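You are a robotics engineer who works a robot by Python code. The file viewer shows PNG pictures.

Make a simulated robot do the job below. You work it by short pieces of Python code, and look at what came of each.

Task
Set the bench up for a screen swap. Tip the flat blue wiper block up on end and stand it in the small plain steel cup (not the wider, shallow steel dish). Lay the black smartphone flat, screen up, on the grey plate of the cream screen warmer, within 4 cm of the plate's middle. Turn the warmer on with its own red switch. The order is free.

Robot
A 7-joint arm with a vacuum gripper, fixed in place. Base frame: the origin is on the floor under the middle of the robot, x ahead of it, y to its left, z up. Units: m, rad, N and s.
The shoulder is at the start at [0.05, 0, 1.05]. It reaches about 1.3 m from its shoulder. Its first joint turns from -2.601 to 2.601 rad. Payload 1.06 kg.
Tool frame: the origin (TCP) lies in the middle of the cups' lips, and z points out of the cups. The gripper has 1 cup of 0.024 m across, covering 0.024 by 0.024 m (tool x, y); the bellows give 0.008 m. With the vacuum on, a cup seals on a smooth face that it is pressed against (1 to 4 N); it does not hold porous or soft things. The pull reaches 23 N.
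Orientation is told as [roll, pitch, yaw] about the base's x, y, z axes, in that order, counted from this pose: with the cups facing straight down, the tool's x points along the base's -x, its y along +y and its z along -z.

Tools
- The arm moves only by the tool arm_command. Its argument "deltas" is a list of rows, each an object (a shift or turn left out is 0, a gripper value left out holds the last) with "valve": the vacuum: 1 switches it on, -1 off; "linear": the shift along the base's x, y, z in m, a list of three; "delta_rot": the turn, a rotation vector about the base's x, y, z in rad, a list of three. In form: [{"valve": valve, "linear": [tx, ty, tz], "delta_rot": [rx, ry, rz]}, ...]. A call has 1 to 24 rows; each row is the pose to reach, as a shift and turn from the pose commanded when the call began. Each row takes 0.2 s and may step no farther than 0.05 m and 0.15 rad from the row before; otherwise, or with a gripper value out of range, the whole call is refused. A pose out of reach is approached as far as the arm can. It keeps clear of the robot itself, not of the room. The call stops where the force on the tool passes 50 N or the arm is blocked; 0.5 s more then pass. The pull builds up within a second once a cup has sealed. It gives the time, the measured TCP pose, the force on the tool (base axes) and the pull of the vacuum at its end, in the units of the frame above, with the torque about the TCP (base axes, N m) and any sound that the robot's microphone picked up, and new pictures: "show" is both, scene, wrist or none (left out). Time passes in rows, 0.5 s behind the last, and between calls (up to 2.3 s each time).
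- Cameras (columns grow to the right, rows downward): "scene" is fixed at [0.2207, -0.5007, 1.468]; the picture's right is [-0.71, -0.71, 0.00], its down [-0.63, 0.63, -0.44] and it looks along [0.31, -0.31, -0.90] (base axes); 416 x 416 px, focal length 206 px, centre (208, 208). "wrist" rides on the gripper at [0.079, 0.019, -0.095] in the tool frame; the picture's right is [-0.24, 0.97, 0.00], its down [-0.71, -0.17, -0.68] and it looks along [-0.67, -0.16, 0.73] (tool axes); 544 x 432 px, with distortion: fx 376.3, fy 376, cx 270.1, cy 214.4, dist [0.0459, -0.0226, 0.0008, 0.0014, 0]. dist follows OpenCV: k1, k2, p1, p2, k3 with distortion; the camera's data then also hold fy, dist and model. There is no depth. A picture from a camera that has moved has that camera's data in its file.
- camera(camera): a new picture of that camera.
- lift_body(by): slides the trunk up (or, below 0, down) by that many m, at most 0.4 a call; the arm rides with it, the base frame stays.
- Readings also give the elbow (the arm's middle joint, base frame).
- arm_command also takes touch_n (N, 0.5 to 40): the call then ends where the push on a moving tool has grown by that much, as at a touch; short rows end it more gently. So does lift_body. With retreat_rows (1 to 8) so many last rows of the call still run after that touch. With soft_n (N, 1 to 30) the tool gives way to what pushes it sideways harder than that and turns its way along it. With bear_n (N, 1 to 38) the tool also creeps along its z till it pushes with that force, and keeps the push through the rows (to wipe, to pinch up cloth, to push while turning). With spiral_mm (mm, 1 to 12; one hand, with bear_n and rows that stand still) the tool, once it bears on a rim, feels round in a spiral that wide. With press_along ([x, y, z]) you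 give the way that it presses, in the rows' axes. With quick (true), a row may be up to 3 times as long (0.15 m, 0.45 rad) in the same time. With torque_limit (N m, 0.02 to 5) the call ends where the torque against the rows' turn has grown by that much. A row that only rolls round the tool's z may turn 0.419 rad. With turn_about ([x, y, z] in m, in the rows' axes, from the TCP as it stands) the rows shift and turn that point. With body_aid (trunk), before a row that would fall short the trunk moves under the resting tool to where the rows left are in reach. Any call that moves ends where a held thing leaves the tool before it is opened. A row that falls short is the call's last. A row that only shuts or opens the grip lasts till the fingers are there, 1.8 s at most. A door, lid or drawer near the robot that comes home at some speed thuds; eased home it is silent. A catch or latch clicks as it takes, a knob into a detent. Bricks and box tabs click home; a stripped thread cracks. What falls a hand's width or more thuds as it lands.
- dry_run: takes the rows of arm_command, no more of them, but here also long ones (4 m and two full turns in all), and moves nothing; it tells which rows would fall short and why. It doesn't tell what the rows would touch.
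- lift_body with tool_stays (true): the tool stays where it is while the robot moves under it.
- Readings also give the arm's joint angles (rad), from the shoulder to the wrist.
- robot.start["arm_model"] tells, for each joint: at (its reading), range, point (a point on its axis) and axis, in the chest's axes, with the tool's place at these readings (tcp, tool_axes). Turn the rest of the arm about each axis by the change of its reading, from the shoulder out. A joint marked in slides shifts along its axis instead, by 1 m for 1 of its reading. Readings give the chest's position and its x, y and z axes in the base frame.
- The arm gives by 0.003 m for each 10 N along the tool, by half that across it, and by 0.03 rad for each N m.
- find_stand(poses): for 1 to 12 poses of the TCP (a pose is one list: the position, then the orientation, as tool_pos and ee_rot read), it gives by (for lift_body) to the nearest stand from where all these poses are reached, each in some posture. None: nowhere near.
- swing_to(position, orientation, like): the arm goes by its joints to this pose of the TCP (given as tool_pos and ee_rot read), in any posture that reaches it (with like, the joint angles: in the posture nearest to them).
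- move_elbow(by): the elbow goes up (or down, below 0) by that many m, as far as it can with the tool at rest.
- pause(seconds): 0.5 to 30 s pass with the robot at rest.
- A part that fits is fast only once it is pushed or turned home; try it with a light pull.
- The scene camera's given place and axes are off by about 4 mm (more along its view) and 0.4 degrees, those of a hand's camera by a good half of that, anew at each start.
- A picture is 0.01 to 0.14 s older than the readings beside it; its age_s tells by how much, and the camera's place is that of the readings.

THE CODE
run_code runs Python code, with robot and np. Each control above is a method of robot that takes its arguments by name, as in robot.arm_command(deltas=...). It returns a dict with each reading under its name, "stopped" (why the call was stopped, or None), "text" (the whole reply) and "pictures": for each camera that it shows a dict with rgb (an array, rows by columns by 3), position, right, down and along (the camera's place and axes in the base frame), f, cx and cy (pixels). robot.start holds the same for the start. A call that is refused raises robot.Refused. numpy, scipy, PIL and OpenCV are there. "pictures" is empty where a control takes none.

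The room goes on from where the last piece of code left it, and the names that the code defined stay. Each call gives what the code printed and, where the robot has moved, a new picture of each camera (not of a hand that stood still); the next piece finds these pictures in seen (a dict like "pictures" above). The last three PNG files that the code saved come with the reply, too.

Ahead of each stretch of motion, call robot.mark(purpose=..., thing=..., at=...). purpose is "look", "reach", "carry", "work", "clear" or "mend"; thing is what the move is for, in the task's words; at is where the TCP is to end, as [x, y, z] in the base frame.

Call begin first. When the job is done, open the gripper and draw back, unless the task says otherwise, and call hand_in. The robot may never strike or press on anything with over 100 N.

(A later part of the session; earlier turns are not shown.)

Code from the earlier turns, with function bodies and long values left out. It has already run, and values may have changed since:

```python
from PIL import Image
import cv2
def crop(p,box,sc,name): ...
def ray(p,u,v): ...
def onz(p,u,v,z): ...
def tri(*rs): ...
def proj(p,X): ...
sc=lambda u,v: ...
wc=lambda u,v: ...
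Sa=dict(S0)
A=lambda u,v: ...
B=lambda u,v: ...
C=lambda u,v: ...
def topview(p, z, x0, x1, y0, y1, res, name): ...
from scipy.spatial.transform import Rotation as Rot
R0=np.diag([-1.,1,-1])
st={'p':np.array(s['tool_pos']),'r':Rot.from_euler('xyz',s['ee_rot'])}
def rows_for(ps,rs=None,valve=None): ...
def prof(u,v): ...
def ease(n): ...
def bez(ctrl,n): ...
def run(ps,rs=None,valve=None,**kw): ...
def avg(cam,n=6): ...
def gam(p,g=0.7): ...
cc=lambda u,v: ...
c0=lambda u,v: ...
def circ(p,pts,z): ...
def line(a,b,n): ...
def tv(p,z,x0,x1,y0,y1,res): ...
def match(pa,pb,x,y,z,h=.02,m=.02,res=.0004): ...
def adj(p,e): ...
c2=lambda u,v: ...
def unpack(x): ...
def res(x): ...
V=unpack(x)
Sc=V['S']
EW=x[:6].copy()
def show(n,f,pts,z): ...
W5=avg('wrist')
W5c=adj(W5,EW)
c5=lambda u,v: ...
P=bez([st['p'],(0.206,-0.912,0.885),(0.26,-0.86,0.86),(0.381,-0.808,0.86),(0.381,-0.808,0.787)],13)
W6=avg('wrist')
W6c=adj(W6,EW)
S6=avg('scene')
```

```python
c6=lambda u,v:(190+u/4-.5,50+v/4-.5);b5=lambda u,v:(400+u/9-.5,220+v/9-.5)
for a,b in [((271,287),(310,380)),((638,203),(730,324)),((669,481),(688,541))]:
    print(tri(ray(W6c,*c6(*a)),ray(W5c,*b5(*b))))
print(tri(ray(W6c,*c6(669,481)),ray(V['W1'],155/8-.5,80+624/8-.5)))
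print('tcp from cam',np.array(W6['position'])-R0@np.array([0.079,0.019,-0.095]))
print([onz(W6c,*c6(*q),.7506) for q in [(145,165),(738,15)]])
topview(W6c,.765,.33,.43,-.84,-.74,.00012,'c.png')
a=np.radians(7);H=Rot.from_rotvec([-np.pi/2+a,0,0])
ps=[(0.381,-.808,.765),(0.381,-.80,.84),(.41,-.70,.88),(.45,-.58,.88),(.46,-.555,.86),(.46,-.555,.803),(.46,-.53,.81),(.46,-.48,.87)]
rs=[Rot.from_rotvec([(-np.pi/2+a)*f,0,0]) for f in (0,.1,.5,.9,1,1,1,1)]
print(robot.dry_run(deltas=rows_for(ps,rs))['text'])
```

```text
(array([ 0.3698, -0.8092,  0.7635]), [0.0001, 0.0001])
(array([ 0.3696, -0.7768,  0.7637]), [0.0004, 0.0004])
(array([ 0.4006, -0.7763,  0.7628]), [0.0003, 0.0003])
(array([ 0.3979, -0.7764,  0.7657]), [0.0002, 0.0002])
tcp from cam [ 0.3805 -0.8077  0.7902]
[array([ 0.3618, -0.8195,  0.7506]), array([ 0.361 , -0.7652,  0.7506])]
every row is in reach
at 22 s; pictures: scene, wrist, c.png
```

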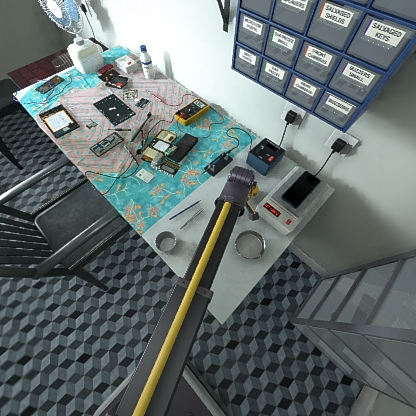

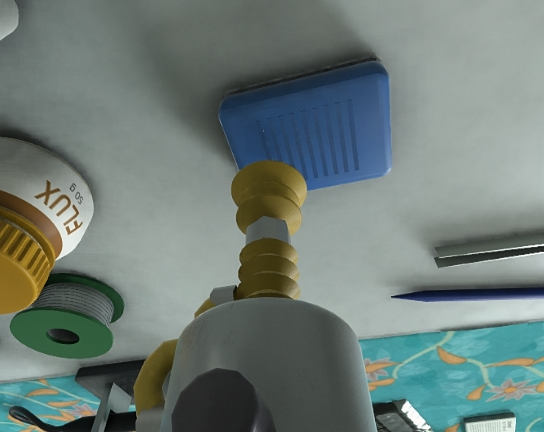

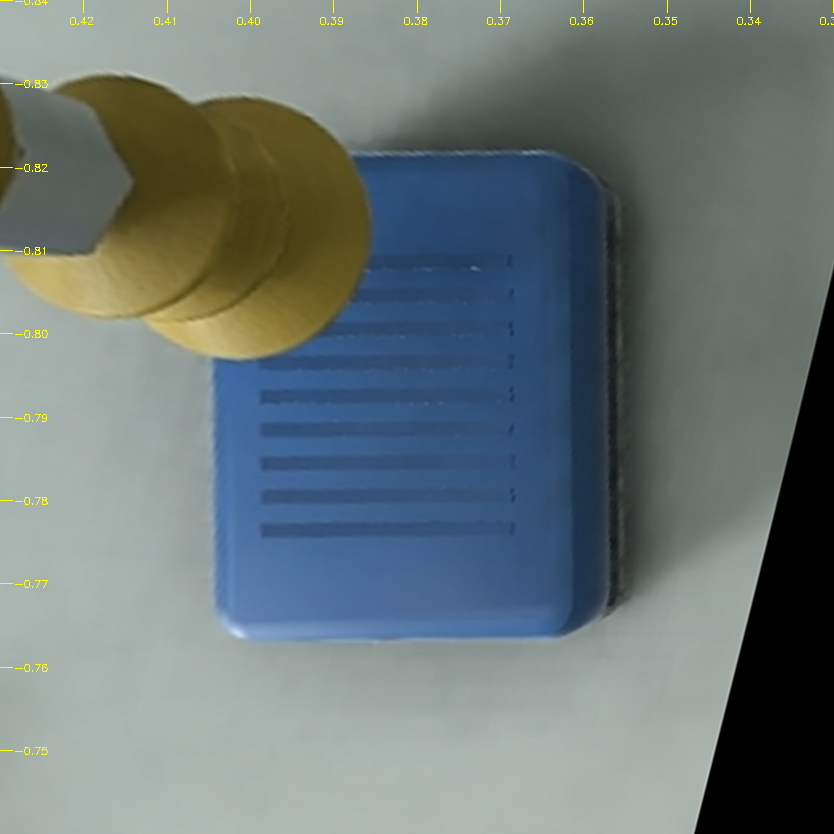

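```python
robot.mark(purpose='reach',thing='blue wiper block',at=[0.3833,-0.807,0.763])
P=np.vstack([line(st['p'],(0.3833,-0.807,0.773),3),line((0.3833,-0.807,0.773),(0.3833,-0.807,0.758),5)])
r=run(P,valve=1,touch_n=2.5)
```

```text
time: 24.1
tool_pos: [0.3839, -0.8077, 0.7638]
ee_rot: [0.0, 0.0, 0.001]
wrist_force: [0.5, 0.7, 1.3]
ft_torque: [-0.02, 0.01, 0.0]
pull: 23.0
joint angles: [1.18, 1.464, 0.199, 0.199, 0.0, -1.464, -1.178]
elbow: [0.347, -0.7146, 0.9678]
joints allow a turn about the tool's z of: [4.189, -1.745]
trunk travel left (down, up): [-0.545, 0.165]
chest position: [-0.0002, -0.0008, 1.0494]
chest axes: [[1.0, 0.0, 0.0], [0.0, 1.0, -0.0001], [0.0, 0.0001, 1.0]]
stopped in row 8: the force on the tool changed by as much as was asked; the commanded pose now lies on the row's line, as far along as the tool got
at 24 s; pictures: scene, wrist
```

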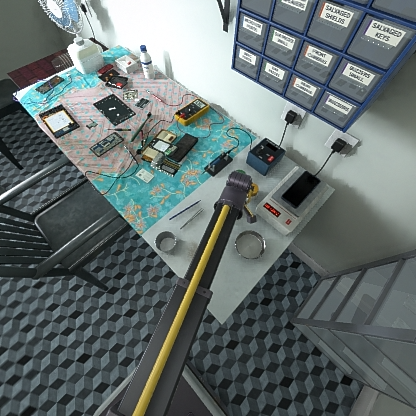

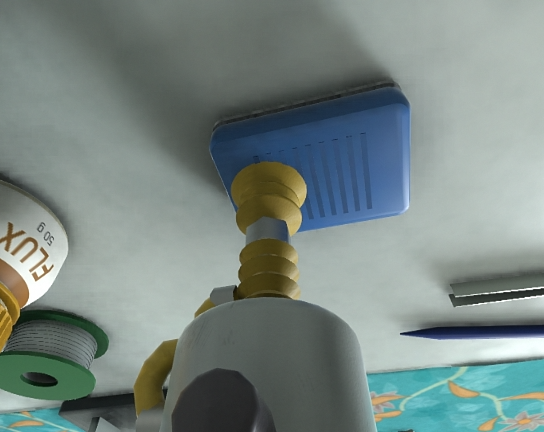

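```python
st['p']=np.array([0.3833,-0.807,0.7636])
W7=avg('wrist');W7c=adj(W7,EW)
print('tcp from cam',np.array(W7['position'])-R0@np.array([0.079,0.019,-0.095]))
topview(W7c,.7645,.33,.43,-.84,-.74,.00012,'c.png')
a=np.radians(8);n=18
P=bez([st['p'],(0.3833,-0.807,0.87),(0.42,-0.68,0.90),(0.46,-0.553,0.91),(0.46,-0.553,0.858)],n)
t=np.clip((np.arange(1,n+1)-2)/(n-3),0,1);f=0.5-0.5*np.cos(np.pi*t);f=0.75*f+0.25*t
rs=[Rot.from_rotvec([(-np.pi/2+a)*k,0,0]) for k in f]
corn=np.array([(sx*.021,y,z) for sx in(-1,1) for y in(-.015,.044) for z in(0,-.0135)])
for p,q in zip(P,rs):print(p,round(q.magnitude(),3),round((p+q.apply(corn))[:,2].min(),4))
d=robot.dry_run(deltas=rows_for(P,rs,1));print(d['text'])
if 'every row' in d['text']:
    robot.mark(purpose='carry',thing='blue wiper block',at=[0.46,-0.553,0.805])
    r=run(P,rs,valve=1)
```

```text
tcp from cam [ 0.3822 -0.8068  0.7639]
[ 0.3833 -0.807   0.7662] 0.0 0.7527
[ 0.3834 -0.8065  0.7739] 0.0 0.7604
[ 0.384  -0.8046  0.7864] 0.036 0.7713
[ 0.3855 -0.7995  0.8027] 0.094 0.7851
[ 0.3884 -0.7895  0.821 ] 0.174 0.8001
[ 0.3931 -0.7736  0.839 ] 0.273 0.8141
[ 0.3993 -0.7527  0.855 ] 0.388 0.8258
[ 0.4066 -0.7281  0.8681] 0.514 0.8347
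[ 0.4146 -0.7012  0.8781] 0.648 0.8408
[ 0.423  -0.6736  0.8852] 0.784 0.8446
[ 0.4313 -0.6463  0.8895] 0.917 0.8464
[ 0.4392 -0.6204  0.891 ] 1.044 0.8462
[ 0.4463 -0.597   0.8896] 1.158 0.8439
[ 0.4524 -0.5773  0.8852] 1.257 0.8392
[ 0.4569 -0.5628  0.8776] 1.337 0.8317
[ 0.4593 -0.5551  0.868 ] 1.396 0.8223
[ 0.46   -0.5531  0.8606] 1.431 0.8151
[ 0.46  -0.553  0.858] 1.431 0.8125
every row is in reach
time: 28.1
tool_pos: [0.4613, -0.5535, 0.856]
ee_rot: [-1.433, -0.001, -0.001]
wrist_force: [0.3, -0.8, 0.2]
ft_torque: [0.0, 0.04, 0.03]
pull: 23.1
joint angles: [0.723, 1.276, 0.045, 0.045, -1.649, -0.84, 0.274]
elbow: [0.3903, -0.2978, 0.9142]
joints allow a turn about the tool's z of: [2.618, -3.142]
trunk travel left (down, up): [-0.545, 0.165]
chest position: [-0.0002, -0.0008, 1.0495]
chest axes: [[1.0, 0.0, 0.0], [0.0, 1.0, -0.0001], [0.0, 0.0001, 1.0]]
at 28 s; pictures: scene, wrist, c.png
```

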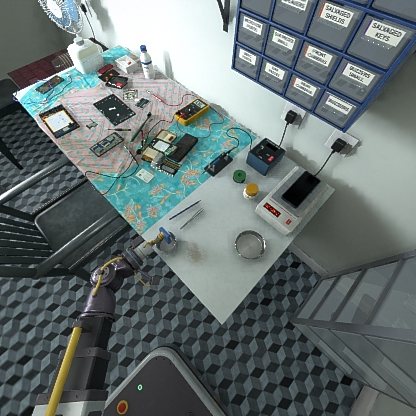

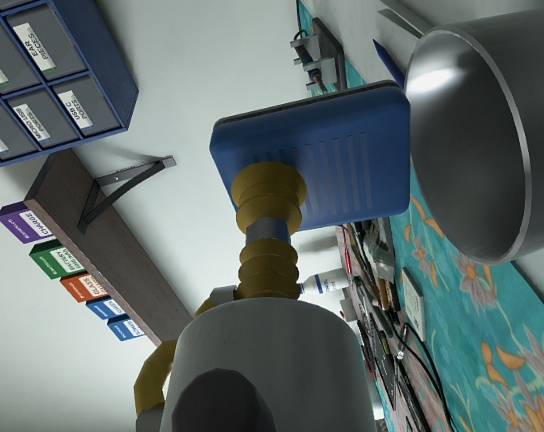

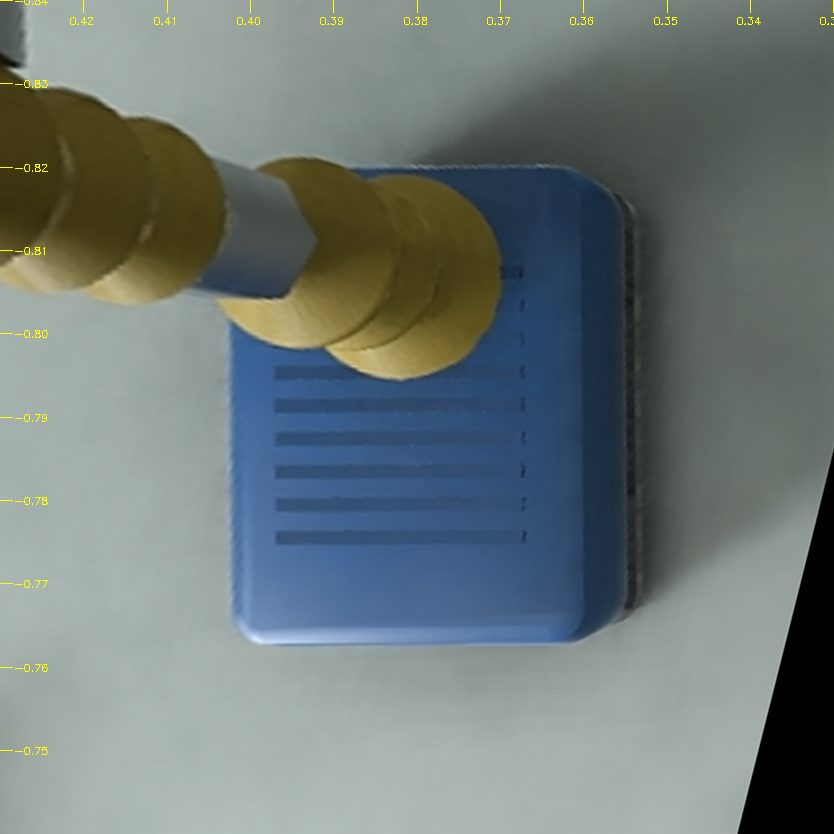

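```python
W8=avg('wrist');W8c=adj(W8,EW)
M0=np.stack([W7['right'],W7['down'],W7['along']],1)
def toolpose(W):
    M=np.stack([W['right'],W['down'],W['along']],1);Rr=M@M0.T
    return np.array(W['position'])-Rr@R0@np.array([0.079,0.019,-0.095]),Rr
print(toolpose(W8)[0],Rot.from_matrix(toolpose(W8)[1]).as_rotvec())
th=np.linspace(0,2*np.pi,60)
def overlay(W,box,k,name,c=(.4602,-.5485),zr=.8008):
    im=np.array(Image.fromarray(gam(W)).crop(box).resize(((box[2]-box[0])*k,(box[3]-box[1])*k),Image.BICUBIC))
    for z,rad in((zr,.0355),(zr-.0502,.03)):
        for uv in proj(adj(W,EW),np.stack([c[0]+rad*np.cos(th),c[1]+rad*np.sin(th),z+0*th],1)):
            cv2.circle(im,(int((uv[0]+.5-box[0])*k),int((uv[1]+.5-box[1])*k)),2,(255,0,0),-1)
    Image.fromarray(im).save(name)
overlay(W8,(344,0,544,280),4,'a.png')
```

```text
[ 0.4592 -0.5527  0.8577] [-1.4319 -0.0011  0.0012]
at 28 s; pictures: a.png
```

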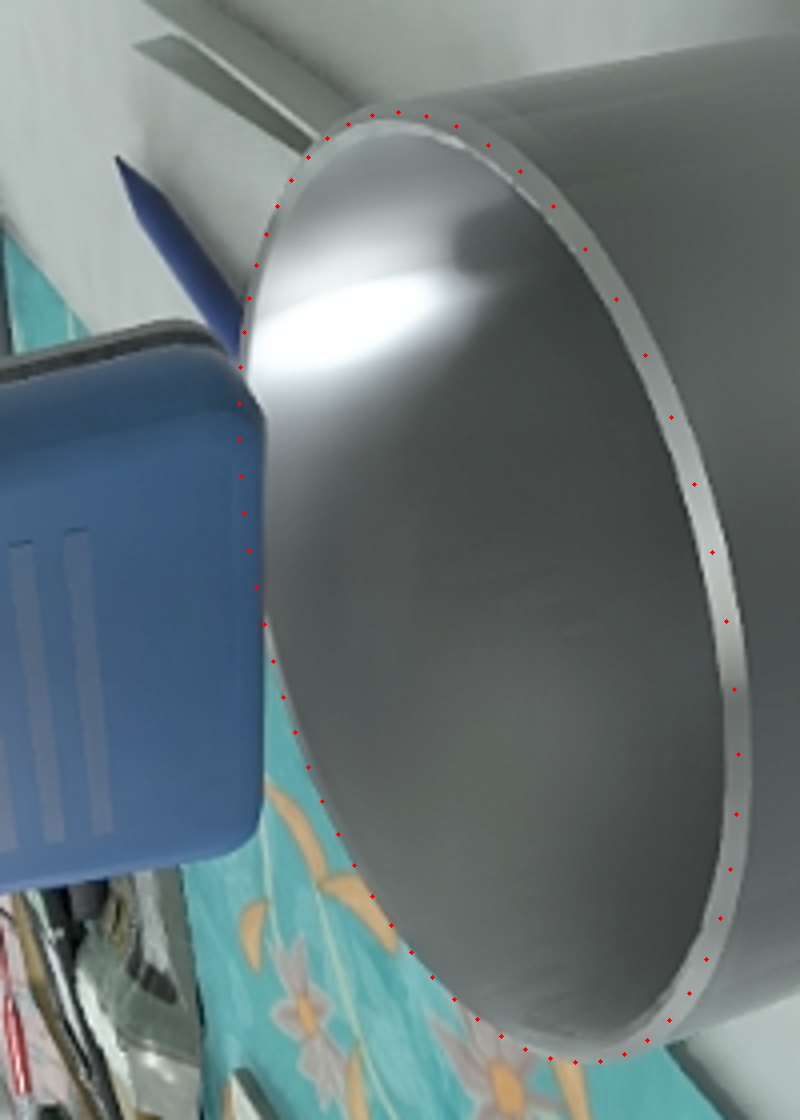

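```python
r=run(line(st['p'],(0.4608,-0.5535,0.805),11),valve=1,touch_n=2.0)
W9=avg('wrist');print(toolpose(W9)[0])
overlay(W9,(190,60,440,330),4,'a.png')
```

```text
time: 30.7
tool_pos: [0.4607, -0.5529, 0.8052]
ee_rot: [-1.433, -0.001, -0.001]
wrist_force: [-0.9, 0.5, -0.3]
ft_torque: [-0.01, -0.01, -0.04]
pull: 22.9
joint angles: [0.723, 1.192, 0.054, 0.054, -1.723, -0.85, 0.386]
elbow: [0.3909, -0.3005, 0.8699]
joints allow a turn about the tool's z of: [2.618, -3.316]
trunk travel left (down, up): [-0.545, 0.165]
chest position: [-0.0002, -0.0008, 1.0495]
chest axes: [[1.0, 0.0, 0.0], [0.0, 1.0, -0.0001], [0.0, 0.0001, 1.0]]
[ 0.4608 -0.5523  0.806 ]
at 31 s; pictures: scene, wrist, a.png
```

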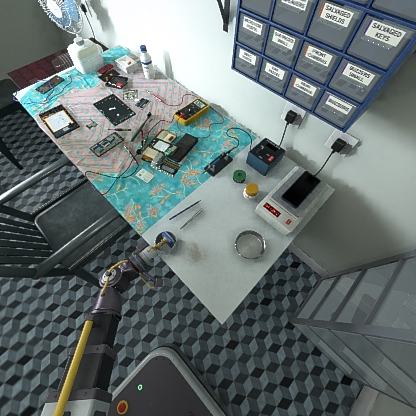

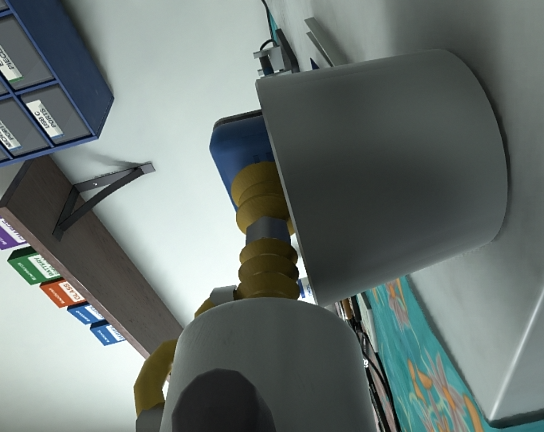

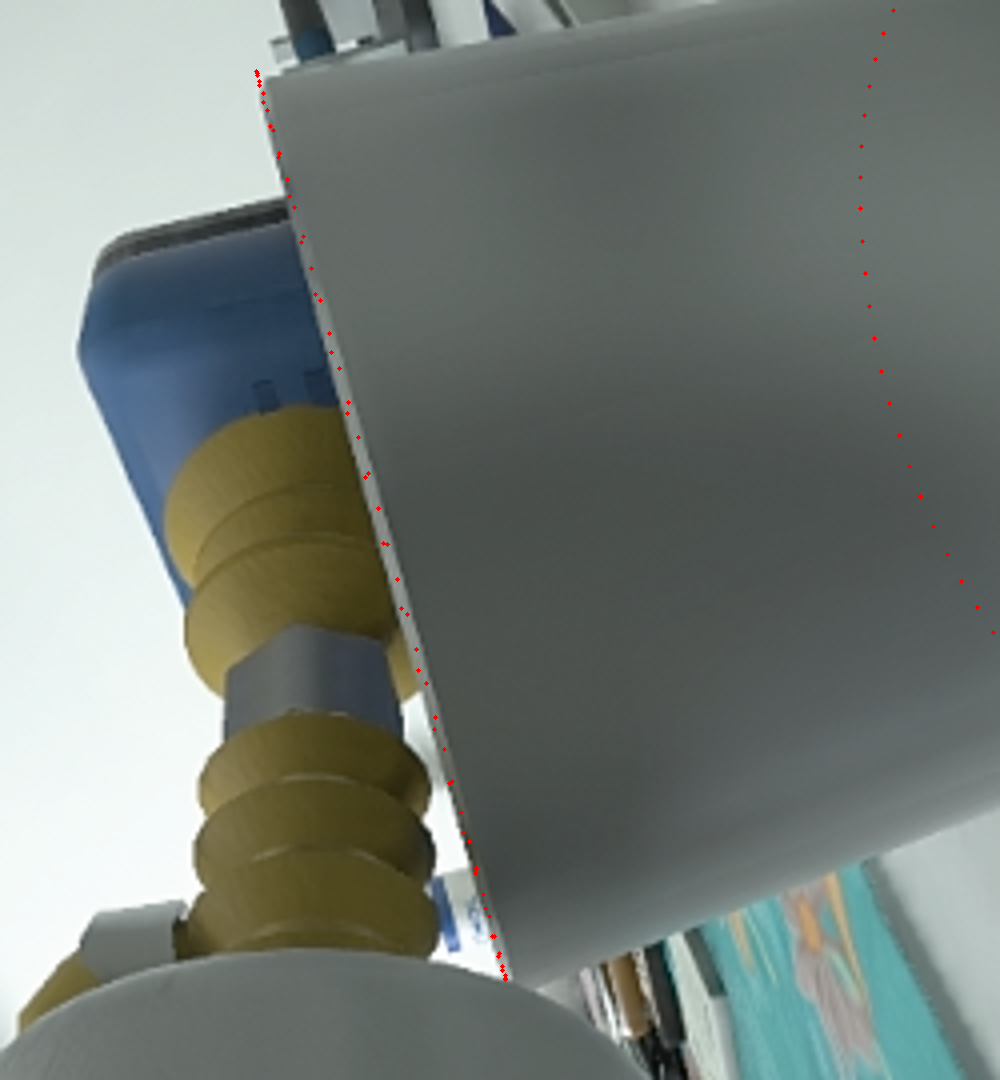

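```python
p=st['p']+(0,-.0005,-.0025)
r=run([p,p,p],valve=1,touch_n=2.0)
W10=avg('wrist',2);print(toolpose(W10)[0])
overlay(W10,(190,60,440,330),3,'a.png')
if r['stopped'] is None and np.linalg.norm(r['mean force'])<1.2:
    robot.mark(purpose='clear',thing='blue wiper block',at=p.tolist())
    r=run([p],valve=-1)
```

```text
time: 31.5
tool_pos: [0.4608, -0.554, 0.8023]
ee_rot: [-1.433, -0.001, -0.001]
wrist_force: [-0.5, 0.0, 0.6]
mean force: [0.38, -0.19, -0.45]
ft_torque: [0.05, 0.01, -0.01]
pull: 22.6
joint angles: [0.724, 1.189, 0.056, 0.056, -1.726, -0.848, 0.389]
elbow: [0.3918, -0.3007, 0.868]
joints allow a turn about the tool's z of: [2.618, -3.316]
trunk travel left (down, up): [-0.545, 0.165]
chest position: [-0.0002, -0.0008, 1.0495]
chest axes: [[1.0, 0.0, 0.0], [0.0, 1.0, -0.0001], [0.0, 0.0001, 1.0]]
[ 0.4602 -0.5546  0.8033]
time: 32.3
tool_pos: [0.4607, -0.554, 0.8023]
ee_rot: [-1.433, -0.001, -0.001]
wrist_force: [-1.3, -0.3, 0.5]
mean force: [0.15, -0.17, 0.0]
ft_torque: [0.02, -0.04, -0.02]
pull: 0.1
joint angles: [0.724, 1.189, 0.056, 0.056, -1.726, -0.848, 0.389]
elbow: [0.3918, -0.3007, 0.868]
joints allow a turn about the tool's z of: [2.618, -3.316]
trunk travel left (down, up): [-0.545, 0.165]
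chest position: [-0.0002, -0.0009, 1.0495]
chest axes: [[1.0, 0.0, 0.0], [0.0, 1.0, 0.0], [0.0, 0.0, 1.0]]
at 32 s; pictures: scene, wrist, a.png
```

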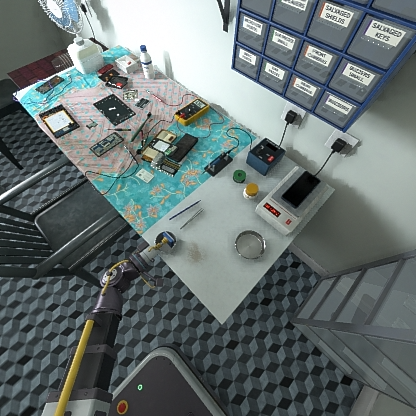

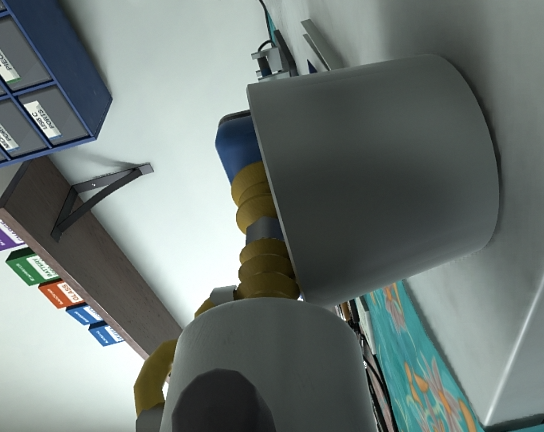

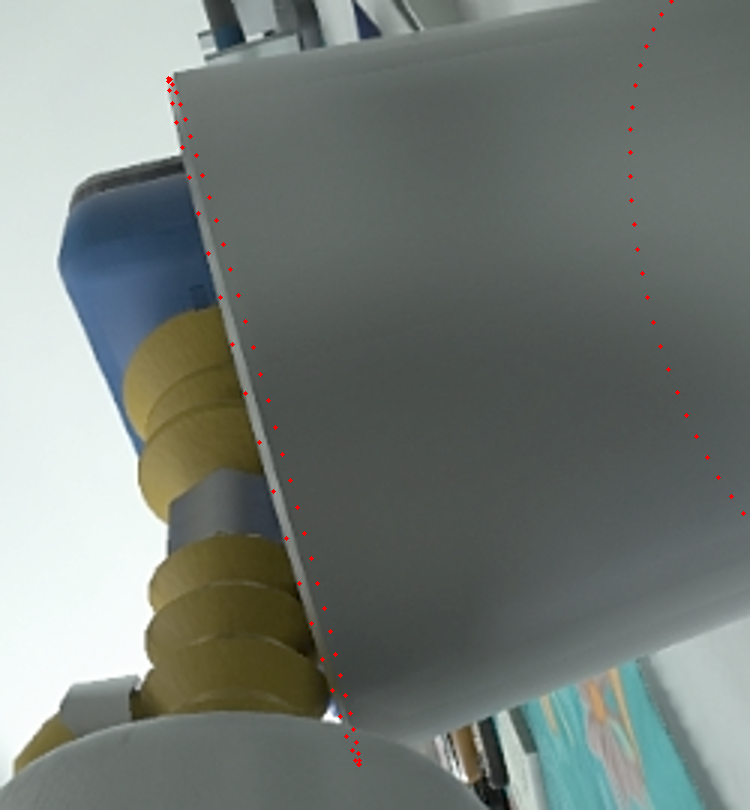

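```python
p0=st['p'].copy()
D=np.array([(0,.0012,.0006),(0,.003,.0015),(0,.0055,.003),(0,.009,.0055),(0,.015,.011),(0,.024,.023),(0,.036,.043),(0,.048,.066),(0,.058,.086),(0,.064,.099),(0,.066,.103)])
robot.mark(purpose='clear',thing='blue wiper block',at=(p0+D[-1]).tolist())
r=run(p0+D,valve=-1)
W11=avg('wrist');S11=avg('scene')
crop(gam(S11,.8),(135,205,205,275),12,'a.png')
overlay(W11,(344,0,544,200),4,'b.png')
Sf=dict(Sc);Sf['rgb']=S11['rgb'];Si=dict(Sc);Si['rgb']=Sa['rgb']
Image.fromarray(np.hstack([tv(Si,.81,.13,.58,-1.17,-.47,.0008),tv(Sf,.81,.13,.58,-1.17,-.47,.0008)])).save('c.png')
```

```text
time: 34.9
tool_pos: [0.463, -0.4877, 0.9036]
ee_rot: [-1.433, -0.001, -0.001]
wrist_force: [0.7, -0.4, 0.4]
ft_torque: [0.01, 0.0, -0.01]
pull: 0.1
joint angles: [0.625, 1.34, 0.021, 0.021, -1.566, -0.932, 0.183]
elbow: [0.3823, -0.241, 0.9528]
joints allow a turn about the tool's z of: [2.793, -3.142]
trunk travel left (down, up): [-0.545, 0.165]
chest position: [-0.0002, -0.001, 1.0495]
chest axes: [[1.0, 0.0, 0.0], [0.0, 1.0, 0.0], [0.0, 0.0, 1.0]]
at 35 s; pictures: scene, wrist, a.png, b.png, c.png
```

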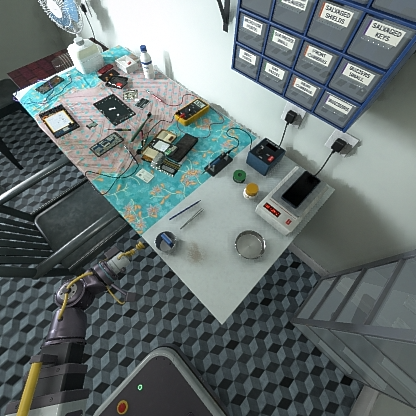

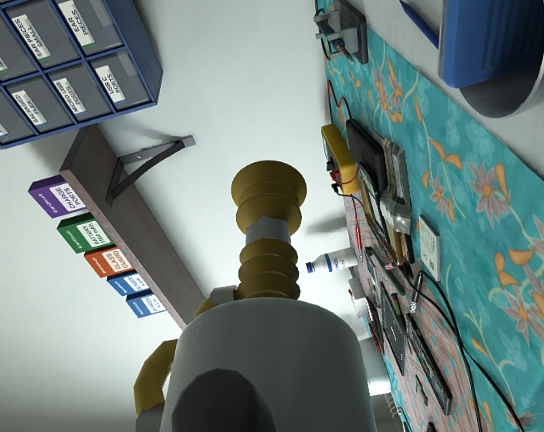

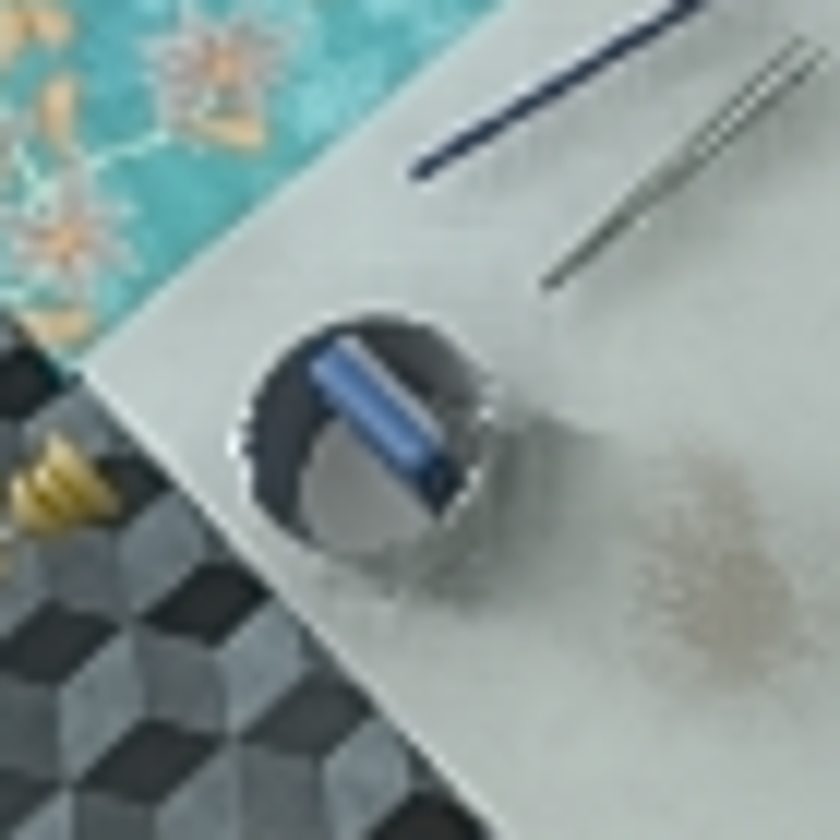

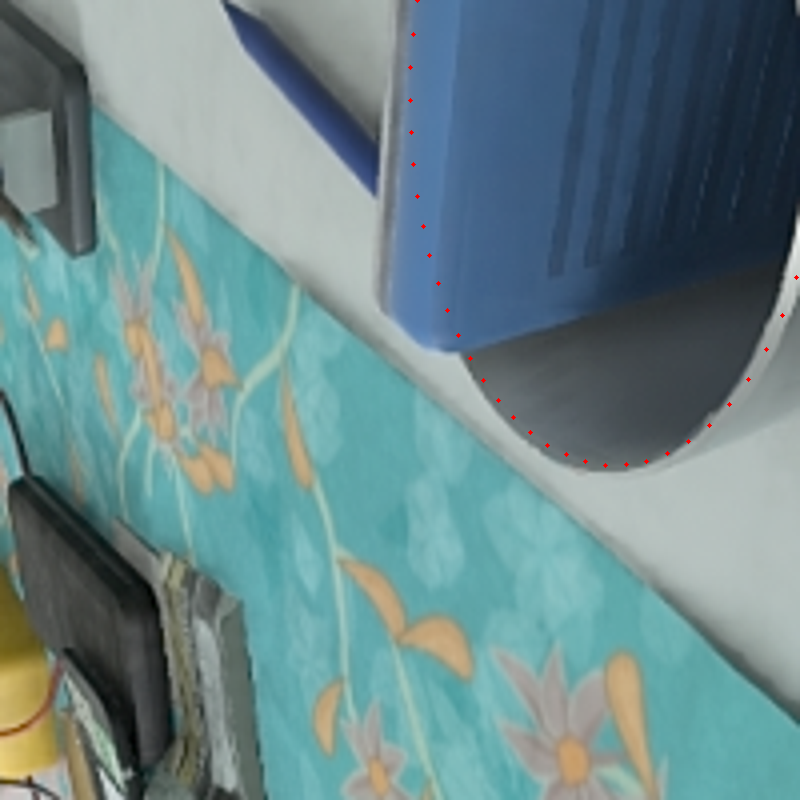

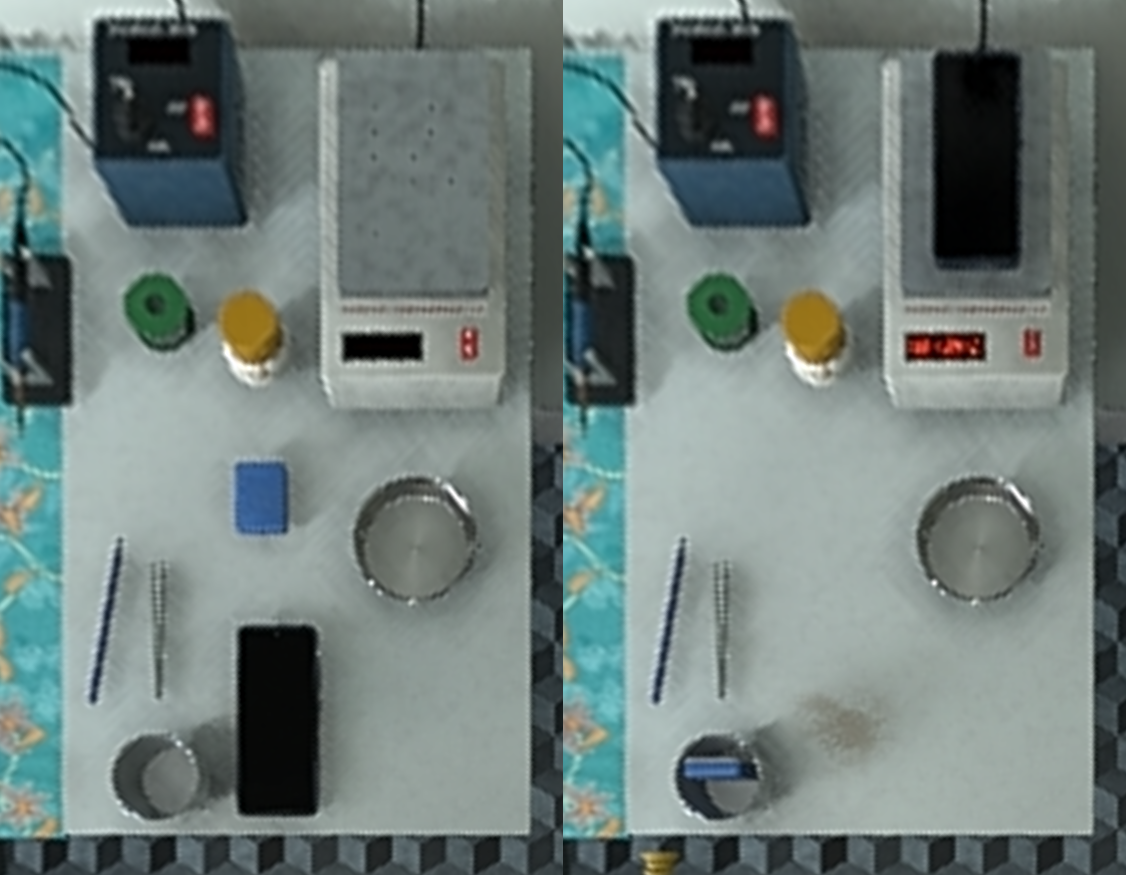

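Request:
hand_in()

```text
Handed in.
```

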